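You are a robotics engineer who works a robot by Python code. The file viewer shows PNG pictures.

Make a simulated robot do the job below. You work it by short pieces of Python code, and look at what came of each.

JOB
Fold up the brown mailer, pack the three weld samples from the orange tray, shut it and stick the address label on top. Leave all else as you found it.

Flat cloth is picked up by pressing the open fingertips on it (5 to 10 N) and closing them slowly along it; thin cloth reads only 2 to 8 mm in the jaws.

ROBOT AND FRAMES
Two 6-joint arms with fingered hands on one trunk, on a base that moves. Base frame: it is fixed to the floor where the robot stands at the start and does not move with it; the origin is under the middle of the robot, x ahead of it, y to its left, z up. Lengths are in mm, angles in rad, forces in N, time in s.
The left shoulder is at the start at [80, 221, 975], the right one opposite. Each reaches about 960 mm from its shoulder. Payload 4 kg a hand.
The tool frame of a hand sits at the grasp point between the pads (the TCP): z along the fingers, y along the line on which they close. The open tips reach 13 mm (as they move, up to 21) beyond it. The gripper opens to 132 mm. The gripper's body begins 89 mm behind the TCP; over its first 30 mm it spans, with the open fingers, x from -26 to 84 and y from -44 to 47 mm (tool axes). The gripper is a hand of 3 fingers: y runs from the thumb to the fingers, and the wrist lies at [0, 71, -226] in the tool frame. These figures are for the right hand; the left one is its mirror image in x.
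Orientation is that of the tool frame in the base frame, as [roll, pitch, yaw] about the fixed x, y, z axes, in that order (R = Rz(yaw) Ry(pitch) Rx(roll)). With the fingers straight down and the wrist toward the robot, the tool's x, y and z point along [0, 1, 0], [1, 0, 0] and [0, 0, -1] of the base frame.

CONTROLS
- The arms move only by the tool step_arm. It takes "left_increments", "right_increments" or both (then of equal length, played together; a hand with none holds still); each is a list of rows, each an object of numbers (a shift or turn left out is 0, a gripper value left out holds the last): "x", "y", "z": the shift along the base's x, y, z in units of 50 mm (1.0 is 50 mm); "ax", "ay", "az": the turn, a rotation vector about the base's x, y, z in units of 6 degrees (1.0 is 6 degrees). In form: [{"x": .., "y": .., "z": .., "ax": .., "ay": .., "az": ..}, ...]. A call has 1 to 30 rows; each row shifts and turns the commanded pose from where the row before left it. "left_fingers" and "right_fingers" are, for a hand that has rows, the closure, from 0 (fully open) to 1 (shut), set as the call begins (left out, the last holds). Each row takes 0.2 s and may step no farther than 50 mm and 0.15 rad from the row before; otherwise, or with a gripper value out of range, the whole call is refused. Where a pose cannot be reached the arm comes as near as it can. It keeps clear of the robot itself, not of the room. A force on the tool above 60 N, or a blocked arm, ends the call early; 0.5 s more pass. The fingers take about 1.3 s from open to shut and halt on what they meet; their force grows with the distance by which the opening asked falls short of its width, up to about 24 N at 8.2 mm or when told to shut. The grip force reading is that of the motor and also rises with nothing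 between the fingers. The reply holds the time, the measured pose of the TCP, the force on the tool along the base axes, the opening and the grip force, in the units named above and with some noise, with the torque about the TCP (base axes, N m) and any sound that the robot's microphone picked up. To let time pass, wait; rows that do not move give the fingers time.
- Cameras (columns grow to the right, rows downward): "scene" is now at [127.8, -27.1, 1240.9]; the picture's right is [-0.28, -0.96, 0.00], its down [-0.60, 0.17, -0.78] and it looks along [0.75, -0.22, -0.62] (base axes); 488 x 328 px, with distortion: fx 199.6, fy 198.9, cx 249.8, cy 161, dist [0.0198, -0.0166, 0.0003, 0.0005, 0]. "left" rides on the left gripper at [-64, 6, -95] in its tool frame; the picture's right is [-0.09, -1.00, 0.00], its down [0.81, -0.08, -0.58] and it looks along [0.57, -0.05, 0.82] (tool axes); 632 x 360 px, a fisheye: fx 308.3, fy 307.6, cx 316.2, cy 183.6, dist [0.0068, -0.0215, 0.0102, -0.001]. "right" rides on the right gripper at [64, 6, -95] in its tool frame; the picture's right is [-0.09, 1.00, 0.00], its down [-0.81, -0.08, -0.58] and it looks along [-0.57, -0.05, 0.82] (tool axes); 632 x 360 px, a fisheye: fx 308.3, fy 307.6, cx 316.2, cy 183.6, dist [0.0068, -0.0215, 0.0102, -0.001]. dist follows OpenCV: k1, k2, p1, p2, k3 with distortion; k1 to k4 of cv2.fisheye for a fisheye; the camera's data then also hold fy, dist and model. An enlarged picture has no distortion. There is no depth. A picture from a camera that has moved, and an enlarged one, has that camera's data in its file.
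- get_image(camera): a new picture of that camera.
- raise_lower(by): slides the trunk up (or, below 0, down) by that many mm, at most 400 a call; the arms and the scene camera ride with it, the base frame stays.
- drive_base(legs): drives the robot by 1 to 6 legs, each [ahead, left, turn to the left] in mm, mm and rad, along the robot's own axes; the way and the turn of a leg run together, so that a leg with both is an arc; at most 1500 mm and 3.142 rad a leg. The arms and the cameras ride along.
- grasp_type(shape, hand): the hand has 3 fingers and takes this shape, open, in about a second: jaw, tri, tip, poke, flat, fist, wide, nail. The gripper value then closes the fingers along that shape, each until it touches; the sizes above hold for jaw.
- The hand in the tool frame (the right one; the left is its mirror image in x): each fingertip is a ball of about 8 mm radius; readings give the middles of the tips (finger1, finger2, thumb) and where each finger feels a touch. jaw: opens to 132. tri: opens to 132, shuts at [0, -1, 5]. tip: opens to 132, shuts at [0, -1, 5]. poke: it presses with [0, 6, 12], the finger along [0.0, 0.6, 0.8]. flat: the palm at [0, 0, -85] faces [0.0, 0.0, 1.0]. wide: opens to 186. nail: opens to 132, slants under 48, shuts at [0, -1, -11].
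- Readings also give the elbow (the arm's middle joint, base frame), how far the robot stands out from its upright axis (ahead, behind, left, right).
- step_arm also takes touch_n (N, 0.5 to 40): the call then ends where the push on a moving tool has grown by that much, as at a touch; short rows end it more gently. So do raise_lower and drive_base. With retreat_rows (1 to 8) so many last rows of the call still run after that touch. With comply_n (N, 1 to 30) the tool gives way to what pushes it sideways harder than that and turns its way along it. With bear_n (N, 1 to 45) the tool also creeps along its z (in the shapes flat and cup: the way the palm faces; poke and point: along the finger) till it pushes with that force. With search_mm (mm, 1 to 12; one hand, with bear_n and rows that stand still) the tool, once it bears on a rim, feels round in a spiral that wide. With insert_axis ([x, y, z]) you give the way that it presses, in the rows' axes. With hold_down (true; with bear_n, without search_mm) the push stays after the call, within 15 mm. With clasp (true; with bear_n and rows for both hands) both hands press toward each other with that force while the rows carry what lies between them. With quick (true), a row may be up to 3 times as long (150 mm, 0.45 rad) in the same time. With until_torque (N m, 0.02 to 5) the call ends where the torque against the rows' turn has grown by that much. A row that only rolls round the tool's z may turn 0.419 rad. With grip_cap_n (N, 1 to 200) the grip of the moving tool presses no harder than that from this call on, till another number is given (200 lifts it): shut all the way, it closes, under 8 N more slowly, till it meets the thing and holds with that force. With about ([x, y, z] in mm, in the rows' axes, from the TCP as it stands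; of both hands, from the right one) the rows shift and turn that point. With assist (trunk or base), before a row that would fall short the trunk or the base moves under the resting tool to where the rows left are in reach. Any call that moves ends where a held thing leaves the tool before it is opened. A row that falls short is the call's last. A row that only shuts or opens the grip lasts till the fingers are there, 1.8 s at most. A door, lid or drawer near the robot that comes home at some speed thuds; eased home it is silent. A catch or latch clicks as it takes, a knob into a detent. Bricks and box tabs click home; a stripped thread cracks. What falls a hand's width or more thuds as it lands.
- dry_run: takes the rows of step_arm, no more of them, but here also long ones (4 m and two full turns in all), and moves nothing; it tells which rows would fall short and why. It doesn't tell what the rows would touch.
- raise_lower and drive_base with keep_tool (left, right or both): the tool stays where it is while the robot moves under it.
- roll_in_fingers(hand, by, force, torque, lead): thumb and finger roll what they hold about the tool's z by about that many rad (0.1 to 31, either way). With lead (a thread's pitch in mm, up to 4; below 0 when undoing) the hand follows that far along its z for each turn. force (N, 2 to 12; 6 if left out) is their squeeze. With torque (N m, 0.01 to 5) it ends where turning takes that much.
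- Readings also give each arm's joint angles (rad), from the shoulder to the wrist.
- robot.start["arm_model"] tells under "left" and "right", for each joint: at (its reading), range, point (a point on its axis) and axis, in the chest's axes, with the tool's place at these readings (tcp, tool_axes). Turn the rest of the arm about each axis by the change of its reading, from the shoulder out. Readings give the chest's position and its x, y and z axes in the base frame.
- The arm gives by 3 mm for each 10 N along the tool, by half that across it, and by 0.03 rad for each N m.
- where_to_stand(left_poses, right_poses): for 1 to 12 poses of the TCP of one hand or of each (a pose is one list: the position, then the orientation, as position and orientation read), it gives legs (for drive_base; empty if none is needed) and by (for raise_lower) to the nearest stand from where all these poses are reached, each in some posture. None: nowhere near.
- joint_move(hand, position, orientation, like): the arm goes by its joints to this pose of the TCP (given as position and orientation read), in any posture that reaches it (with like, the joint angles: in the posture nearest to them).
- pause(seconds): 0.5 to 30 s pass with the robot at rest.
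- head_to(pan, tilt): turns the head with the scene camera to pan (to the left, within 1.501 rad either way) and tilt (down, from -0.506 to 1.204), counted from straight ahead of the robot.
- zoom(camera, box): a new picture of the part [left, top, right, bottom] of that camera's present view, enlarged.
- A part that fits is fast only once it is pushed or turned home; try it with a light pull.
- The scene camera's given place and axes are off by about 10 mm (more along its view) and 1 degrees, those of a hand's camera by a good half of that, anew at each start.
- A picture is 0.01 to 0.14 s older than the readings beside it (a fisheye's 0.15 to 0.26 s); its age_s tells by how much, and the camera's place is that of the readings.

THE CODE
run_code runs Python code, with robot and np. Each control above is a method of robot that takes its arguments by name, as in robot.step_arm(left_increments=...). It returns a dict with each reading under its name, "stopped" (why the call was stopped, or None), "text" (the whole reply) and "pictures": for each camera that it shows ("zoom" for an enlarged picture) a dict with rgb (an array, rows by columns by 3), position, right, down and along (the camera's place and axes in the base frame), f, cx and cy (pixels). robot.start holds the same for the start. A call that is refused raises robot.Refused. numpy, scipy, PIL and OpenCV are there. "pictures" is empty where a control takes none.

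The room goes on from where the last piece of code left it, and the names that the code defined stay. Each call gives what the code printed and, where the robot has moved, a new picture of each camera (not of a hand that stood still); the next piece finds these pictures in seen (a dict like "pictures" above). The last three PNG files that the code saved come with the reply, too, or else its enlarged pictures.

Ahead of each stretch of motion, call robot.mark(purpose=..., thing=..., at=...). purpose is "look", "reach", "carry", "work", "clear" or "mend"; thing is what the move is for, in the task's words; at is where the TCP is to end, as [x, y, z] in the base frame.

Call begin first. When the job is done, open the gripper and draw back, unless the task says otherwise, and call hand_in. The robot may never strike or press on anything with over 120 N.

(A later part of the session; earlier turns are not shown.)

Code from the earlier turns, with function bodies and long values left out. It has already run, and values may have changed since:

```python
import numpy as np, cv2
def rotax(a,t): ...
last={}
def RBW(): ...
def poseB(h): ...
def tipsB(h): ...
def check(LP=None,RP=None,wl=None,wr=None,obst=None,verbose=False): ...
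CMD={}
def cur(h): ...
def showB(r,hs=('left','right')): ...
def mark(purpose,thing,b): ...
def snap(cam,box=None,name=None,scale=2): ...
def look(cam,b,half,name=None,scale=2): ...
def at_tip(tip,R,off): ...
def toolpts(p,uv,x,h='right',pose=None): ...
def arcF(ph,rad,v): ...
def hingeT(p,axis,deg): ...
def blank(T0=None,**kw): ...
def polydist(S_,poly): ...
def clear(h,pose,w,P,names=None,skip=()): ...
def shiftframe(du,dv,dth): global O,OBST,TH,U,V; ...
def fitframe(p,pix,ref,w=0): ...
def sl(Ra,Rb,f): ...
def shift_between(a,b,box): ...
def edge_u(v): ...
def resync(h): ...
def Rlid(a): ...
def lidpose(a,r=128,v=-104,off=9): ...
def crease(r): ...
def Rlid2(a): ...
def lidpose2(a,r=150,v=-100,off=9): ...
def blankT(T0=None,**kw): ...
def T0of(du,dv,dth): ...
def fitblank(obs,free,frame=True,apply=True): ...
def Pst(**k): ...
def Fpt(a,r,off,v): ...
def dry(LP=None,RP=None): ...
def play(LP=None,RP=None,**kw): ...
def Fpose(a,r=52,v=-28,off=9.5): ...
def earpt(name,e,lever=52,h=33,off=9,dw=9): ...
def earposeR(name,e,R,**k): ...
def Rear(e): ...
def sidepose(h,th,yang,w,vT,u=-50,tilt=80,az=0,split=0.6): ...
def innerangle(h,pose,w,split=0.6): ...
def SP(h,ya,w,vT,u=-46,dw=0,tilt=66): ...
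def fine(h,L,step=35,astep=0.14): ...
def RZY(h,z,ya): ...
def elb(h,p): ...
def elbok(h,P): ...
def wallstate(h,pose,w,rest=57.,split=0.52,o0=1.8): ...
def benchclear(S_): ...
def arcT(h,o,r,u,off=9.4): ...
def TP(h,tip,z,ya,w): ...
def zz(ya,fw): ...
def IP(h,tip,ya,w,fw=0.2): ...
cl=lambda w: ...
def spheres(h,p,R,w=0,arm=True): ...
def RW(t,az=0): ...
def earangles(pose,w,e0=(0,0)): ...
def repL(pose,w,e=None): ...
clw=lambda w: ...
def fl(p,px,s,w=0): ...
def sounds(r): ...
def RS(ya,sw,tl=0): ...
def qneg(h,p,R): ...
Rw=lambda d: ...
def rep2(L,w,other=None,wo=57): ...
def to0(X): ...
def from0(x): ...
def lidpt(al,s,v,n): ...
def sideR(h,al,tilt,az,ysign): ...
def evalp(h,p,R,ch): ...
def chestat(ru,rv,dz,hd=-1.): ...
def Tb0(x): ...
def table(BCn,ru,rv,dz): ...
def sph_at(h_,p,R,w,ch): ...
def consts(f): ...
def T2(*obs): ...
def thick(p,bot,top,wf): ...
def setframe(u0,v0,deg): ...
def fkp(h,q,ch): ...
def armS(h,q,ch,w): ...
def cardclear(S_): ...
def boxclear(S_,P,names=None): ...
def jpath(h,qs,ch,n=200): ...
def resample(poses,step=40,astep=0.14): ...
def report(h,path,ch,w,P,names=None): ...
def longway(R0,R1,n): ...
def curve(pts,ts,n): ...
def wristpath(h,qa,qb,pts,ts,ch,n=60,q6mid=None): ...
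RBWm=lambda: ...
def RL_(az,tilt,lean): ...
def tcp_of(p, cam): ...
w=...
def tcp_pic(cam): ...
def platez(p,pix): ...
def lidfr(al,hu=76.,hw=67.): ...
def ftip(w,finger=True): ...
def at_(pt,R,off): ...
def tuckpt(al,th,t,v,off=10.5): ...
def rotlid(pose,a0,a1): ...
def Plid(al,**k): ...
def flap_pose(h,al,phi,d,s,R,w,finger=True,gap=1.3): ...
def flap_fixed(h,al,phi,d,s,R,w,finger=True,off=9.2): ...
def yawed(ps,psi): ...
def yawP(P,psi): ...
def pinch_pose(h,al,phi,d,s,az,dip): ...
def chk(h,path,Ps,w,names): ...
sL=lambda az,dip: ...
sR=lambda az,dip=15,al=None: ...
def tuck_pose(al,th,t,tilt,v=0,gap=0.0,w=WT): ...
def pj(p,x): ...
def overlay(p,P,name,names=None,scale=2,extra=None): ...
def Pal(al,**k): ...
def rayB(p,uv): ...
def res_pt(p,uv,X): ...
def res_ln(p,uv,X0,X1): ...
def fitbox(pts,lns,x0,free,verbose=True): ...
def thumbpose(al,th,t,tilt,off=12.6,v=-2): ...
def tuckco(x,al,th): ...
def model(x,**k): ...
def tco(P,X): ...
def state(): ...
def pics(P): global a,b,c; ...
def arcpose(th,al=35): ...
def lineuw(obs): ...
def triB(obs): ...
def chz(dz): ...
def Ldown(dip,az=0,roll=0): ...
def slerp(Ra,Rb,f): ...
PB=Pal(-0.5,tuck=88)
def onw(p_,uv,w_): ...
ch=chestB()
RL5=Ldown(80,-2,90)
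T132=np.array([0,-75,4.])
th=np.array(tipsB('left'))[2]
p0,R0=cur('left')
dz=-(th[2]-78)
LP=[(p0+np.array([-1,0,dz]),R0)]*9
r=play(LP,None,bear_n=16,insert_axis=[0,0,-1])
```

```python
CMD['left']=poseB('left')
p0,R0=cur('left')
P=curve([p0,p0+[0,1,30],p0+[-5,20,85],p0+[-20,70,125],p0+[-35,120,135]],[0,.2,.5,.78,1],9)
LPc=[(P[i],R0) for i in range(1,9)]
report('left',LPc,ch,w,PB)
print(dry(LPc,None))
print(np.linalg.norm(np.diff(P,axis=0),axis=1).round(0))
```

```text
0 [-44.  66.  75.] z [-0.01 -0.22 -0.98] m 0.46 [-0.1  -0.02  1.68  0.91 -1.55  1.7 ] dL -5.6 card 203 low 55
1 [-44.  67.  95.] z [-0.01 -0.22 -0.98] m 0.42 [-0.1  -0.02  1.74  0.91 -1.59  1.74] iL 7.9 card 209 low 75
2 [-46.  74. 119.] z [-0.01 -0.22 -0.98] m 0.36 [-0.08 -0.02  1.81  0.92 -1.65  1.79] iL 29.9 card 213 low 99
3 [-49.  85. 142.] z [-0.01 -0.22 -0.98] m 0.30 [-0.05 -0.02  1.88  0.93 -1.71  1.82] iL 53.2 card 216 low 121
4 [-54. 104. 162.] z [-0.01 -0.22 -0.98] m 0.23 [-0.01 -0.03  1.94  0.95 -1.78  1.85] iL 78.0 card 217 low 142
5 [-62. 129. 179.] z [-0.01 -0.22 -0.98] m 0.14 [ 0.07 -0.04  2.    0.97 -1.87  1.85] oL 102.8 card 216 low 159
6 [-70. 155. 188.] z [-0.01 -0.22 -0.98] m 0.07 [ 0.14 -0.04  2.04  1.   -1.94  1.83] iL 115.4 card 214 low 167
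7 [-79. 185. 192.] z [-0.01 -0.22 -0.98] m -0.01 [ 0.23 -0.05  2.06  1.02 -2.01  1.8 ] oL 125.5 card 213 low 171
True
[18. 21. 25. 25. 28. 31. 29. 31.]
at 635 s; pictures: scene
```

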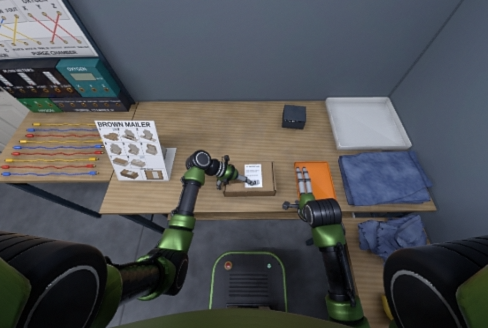

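```python
R1=rotax([0,1,0],np.radians(-25))@R0
P=curve([p0,p0+[0,1,32],p0+[-3,20,85],p0+[-10,80,120],p0+[-15,140,130]],[0,.2,.5,.78,1],9)
LPc=[(P[i],slerp(R0,R1,max(0,(i-2)/6))) for i in range(1,9)]
report('left',LPc,ch,w,PB)
ms=[evalp('left',p,R,ch)[0] for p,R in LPc]
assert min(ms)>0.15
mark('clear','brown mailer',LPc[-1][0])
r=play(LPc,None)
state()
a=snap('scene',[215,145,290,205],'s0.png',2)
b=snap('scene',[80,80,440,260],'s1.png',2)
```

```text
0 [-44.  66.  76.] z [-0.01 -0.22 -0.98] m 0.46 [-0.1  -0.02  1.68  0.91 -1.55  1.7 ] lid -6.8 card 204 low 56
1 [-44.  67.  97.] z [-0.01 -0.22 -0.98] m 0.41 [-0.1  -0.02  1.74  0.91 -1.59  1.75] iL 9.8 card 209 low 77
2 [-45.  74. 120.] z [ 0.07 -0.22 -0.97] m 0.40 [-0.09 -0.06  1.85  0.9  -1.6   1.74] iL 30.6 card 223 low 100
3 [-47.  85. 142.] z [ 0.14 -0.22 -0.97] m 0.39 [-0.06 -0.09  1.95  0.9  -1.62  1.71] iL 51.9 card 234 low 120
4 [-49. 107. 160.] z [ 0.21 -0.22 -0.95] m 0.36 [ 0.   -0.14  2.04  0.91 -1.65  1.65] oL 74.9 card 241 low 138
5 [-53. 138. 174.] z [ 0.27 -0.22 -0.94] m 0.31 [ 0.1  -0.18  2.11  0.94 -1.7   1.56] oL 100.9 card 232 low 152
6 [-56. 170. 182.] z [ 0.34 -0.22 -0.91] m 0.27 [ 0.21 -0.21  2.15  0.97 -1.74  1.45] iL 111.5 card 212 low 159
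7 [-59. 205. 187.] z [ 0.41 -0.22 -0.89] m 0.21 [ 0.35 -0.23  2.16  1.01 -1.8   1.32] oL 126.5 card 188 low 163
L [-59.4, 203.9, 181.4] z [0.41, -0.18, -0.9] y [0.11, 0.98, -0.14] F [0.2, -0.2, 0.0] w 131.6 g 0.1 tips [[-38.1, 275.3, 171.3], [-60.6, 275.9, 161.7], [-66.5, 129.6, 188.2]]
left [-59.4 203.9 181.4] [[-12.4, 73.9, 5.3], [12.1, 73.5, 4.5], [0.9, -74.9, 4.1]] [None, None, [0.0, -76.0, 8.7]] [-0.02, 0.03, -0.01]
right [-104.7 -189.5  173.3] [[12.0, 74.2, 4.8], [-12.0, 73.9, 4.7], [0.4, -75.4, 3.9]] [None, None, [-0.1, -7.0, 4.3]] [-0.01, 0.03, -0.01]
at 637 s; pictures: scene, left, s0.png, s1.png
```

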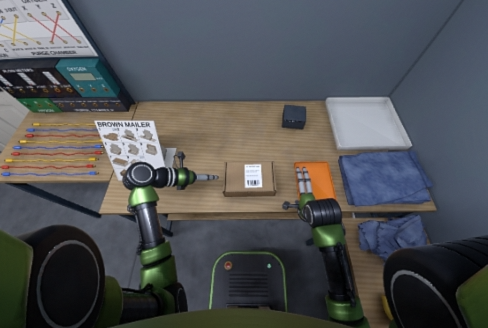

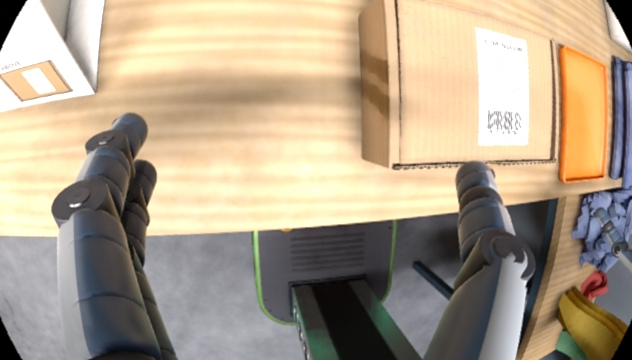

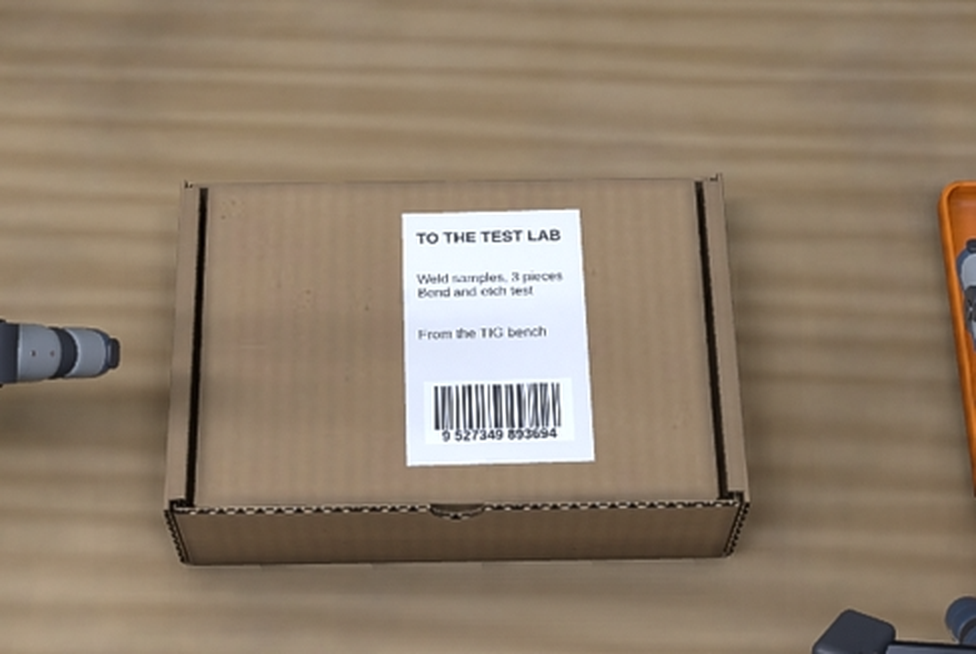

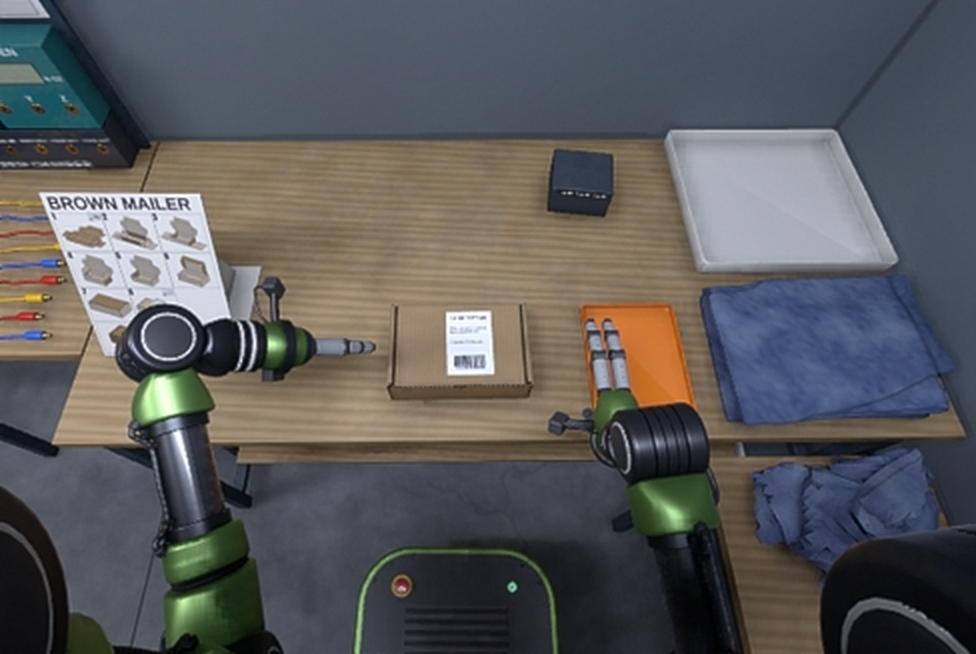

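```python
r=robot.pause(seconds=4)
print(r['text'][:900])
a=snap('left',[345,0,600,185],'l0.png',2)
b=snap('scene',[215,145,290,205],'s0.png',2)
from PIL import Image
s=robot.start['pictures']['scene']['rgb'] if 'pictures' in robot.start else robot.start['scene']['rgb']
n=robot.get_image(camera='scene')['pictures']['scene']['rgb']
Image.fromarray(np.vstack([s,n])).resize((976,1312),Image.LANCZOS).save('cmp.png')
```

```text
clock: 641.1
left_position: [407.4, 3.1, 1034.4]
left_orientation: [-2.982, 0.435, -2.959]
left_contact_force: [0.1, -0.1, 0.2]
left_mean force: [-0.16, -0.09, 0.07]
left_ft_torque: [0.0, 0.0, 0.02]
left_gripper_width: 131.6
left_grasp_force: 0.1
left_shape: jaw
left_fingertips: [[-12.4, 73.9, 5.3], [12.1, 73.5, 4.5], [0.9, -74.9, 4.1]]
left_joint angles: [0.321, -0.251, 0.0, 2.175, 0.963, -1.763, 1.319]
left_elbow: [9.6, -73.5, 1142.1]
right_position: [450.3, -390.5, 1026.4]
right_orientation: [2.165, -0.006, 1.793]
right_contact_force: [-0.3, 0.4, -0.1]
right_mean force: [-0.1, -0.06, -0.12]
right_ft_torque: [-0.01, 0.01, 0.0]
right_gripper_width: 131.6
right_grasp_force: 0.0
right_shape: jaw
right_fingertips: [[12.0, 74.2, 4.8], [-12.0, 73.9, 4.7], [0.4, -75.4, 3.9]]
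right_joint angles: [-0.133, -0.574, 0.0, 2.346, -0.023, -1.494, 0.103]
right_elbow: [-19.7, -535.1, 1181.1]
trunk trav
at 641 s; pictures: scene, l0.png, s0.png, cmp.png
```

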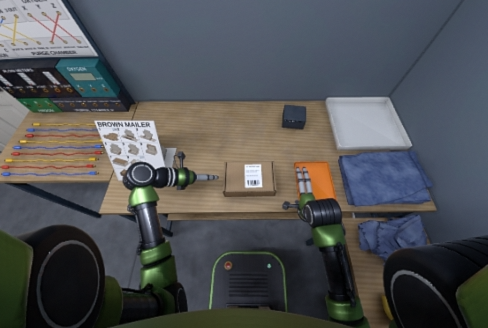

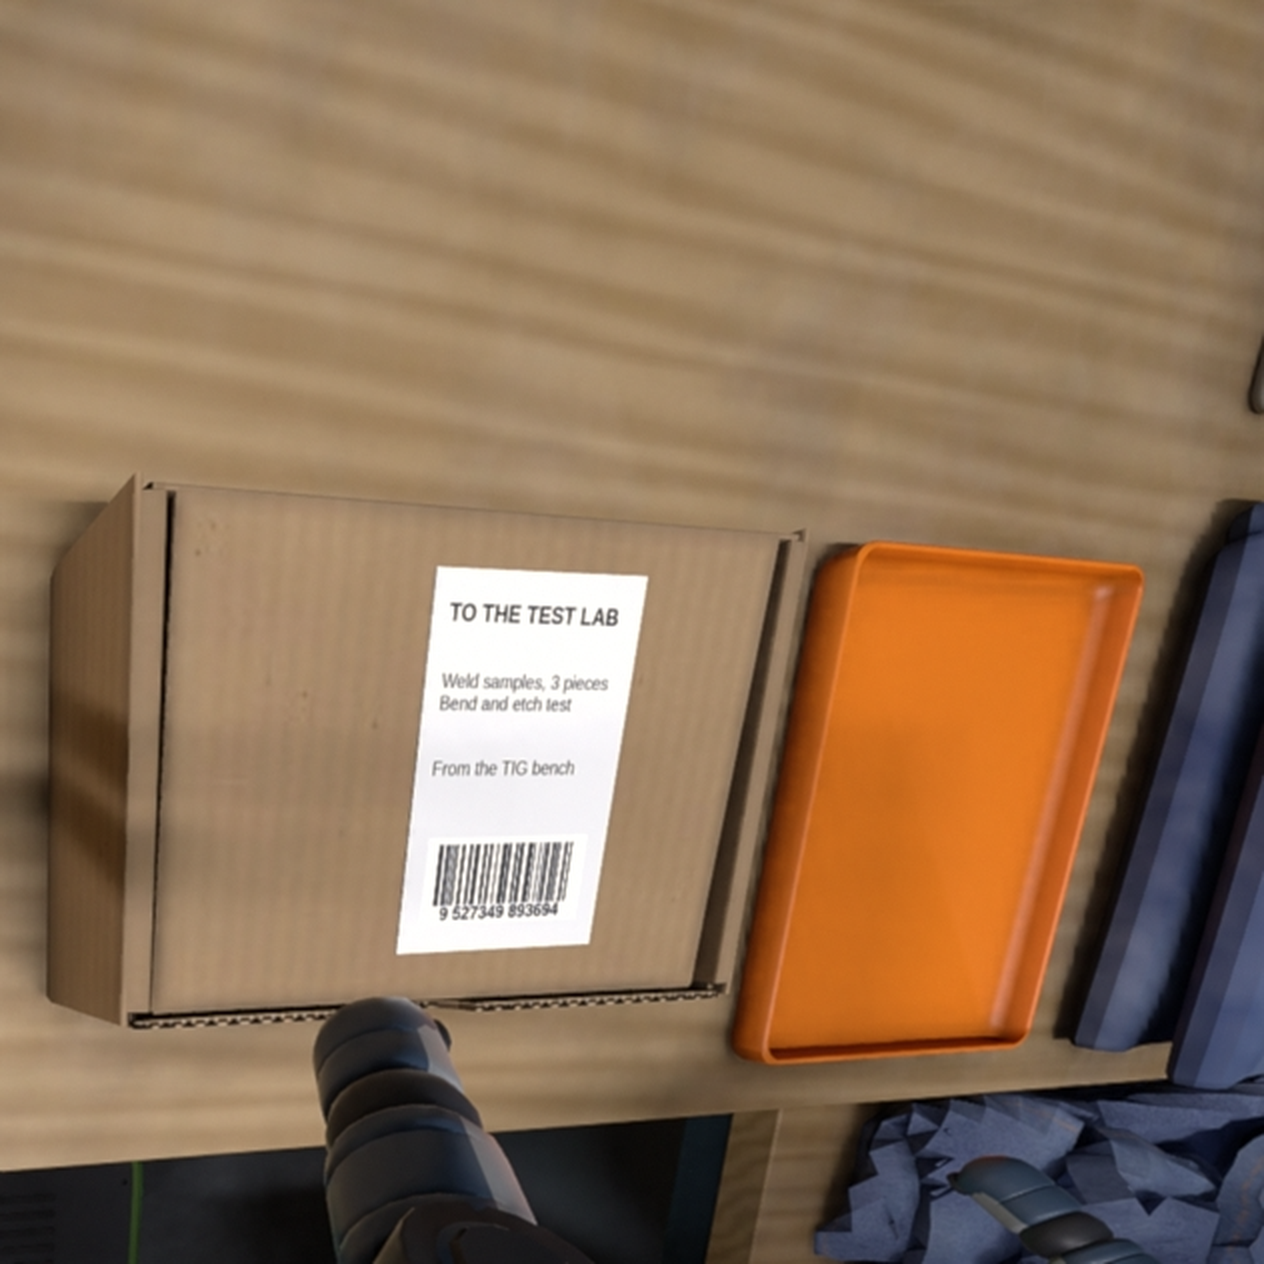

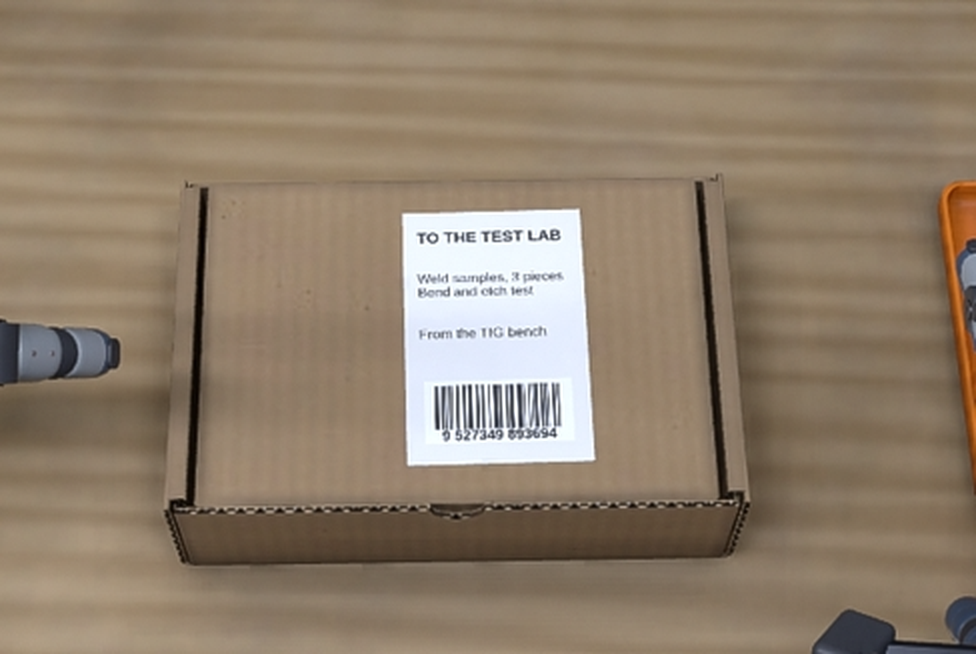

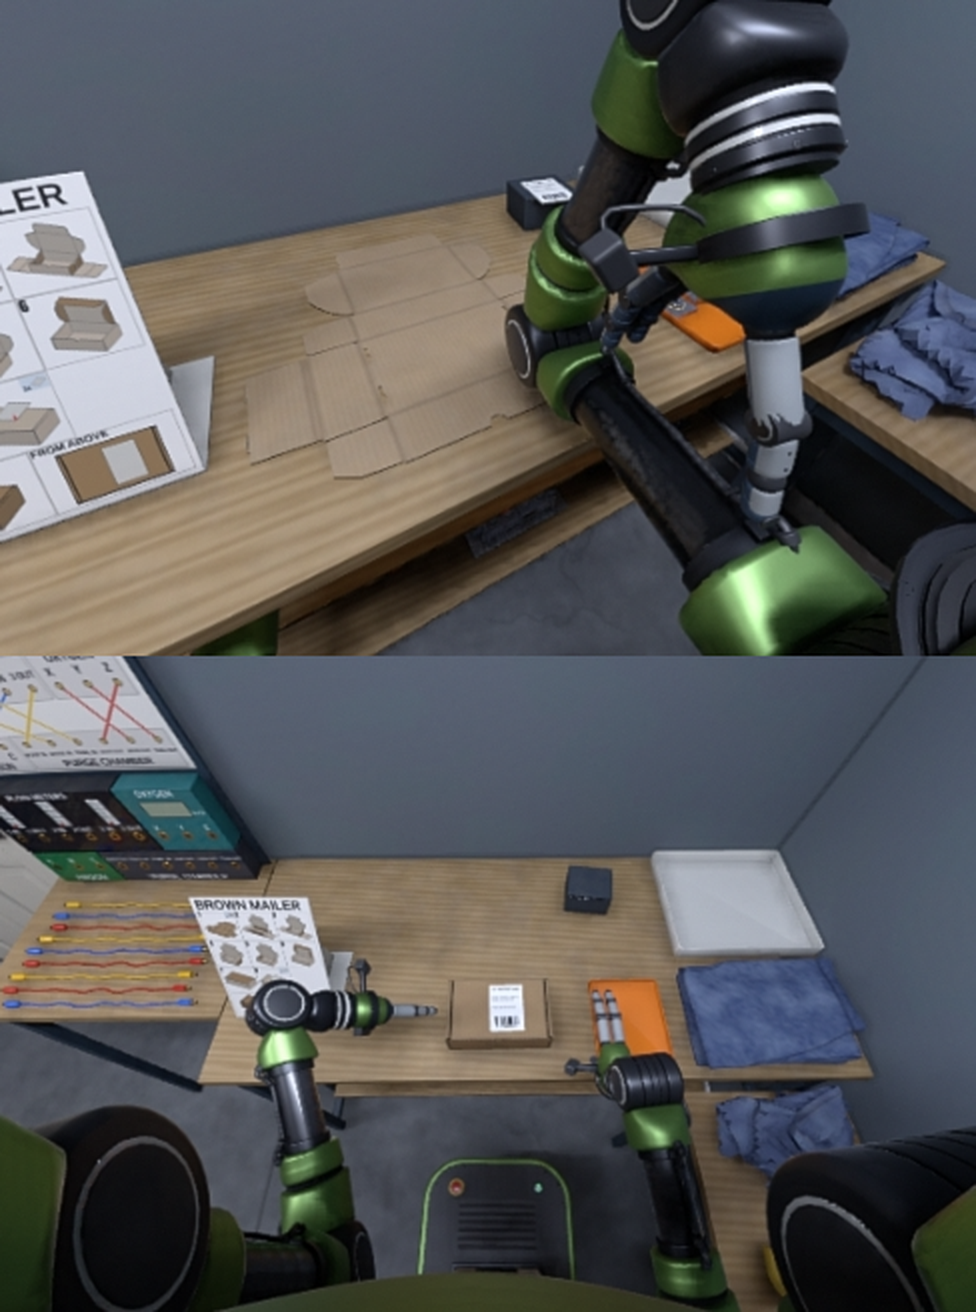

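Request:
hand_in()

```text
Handed in.
```

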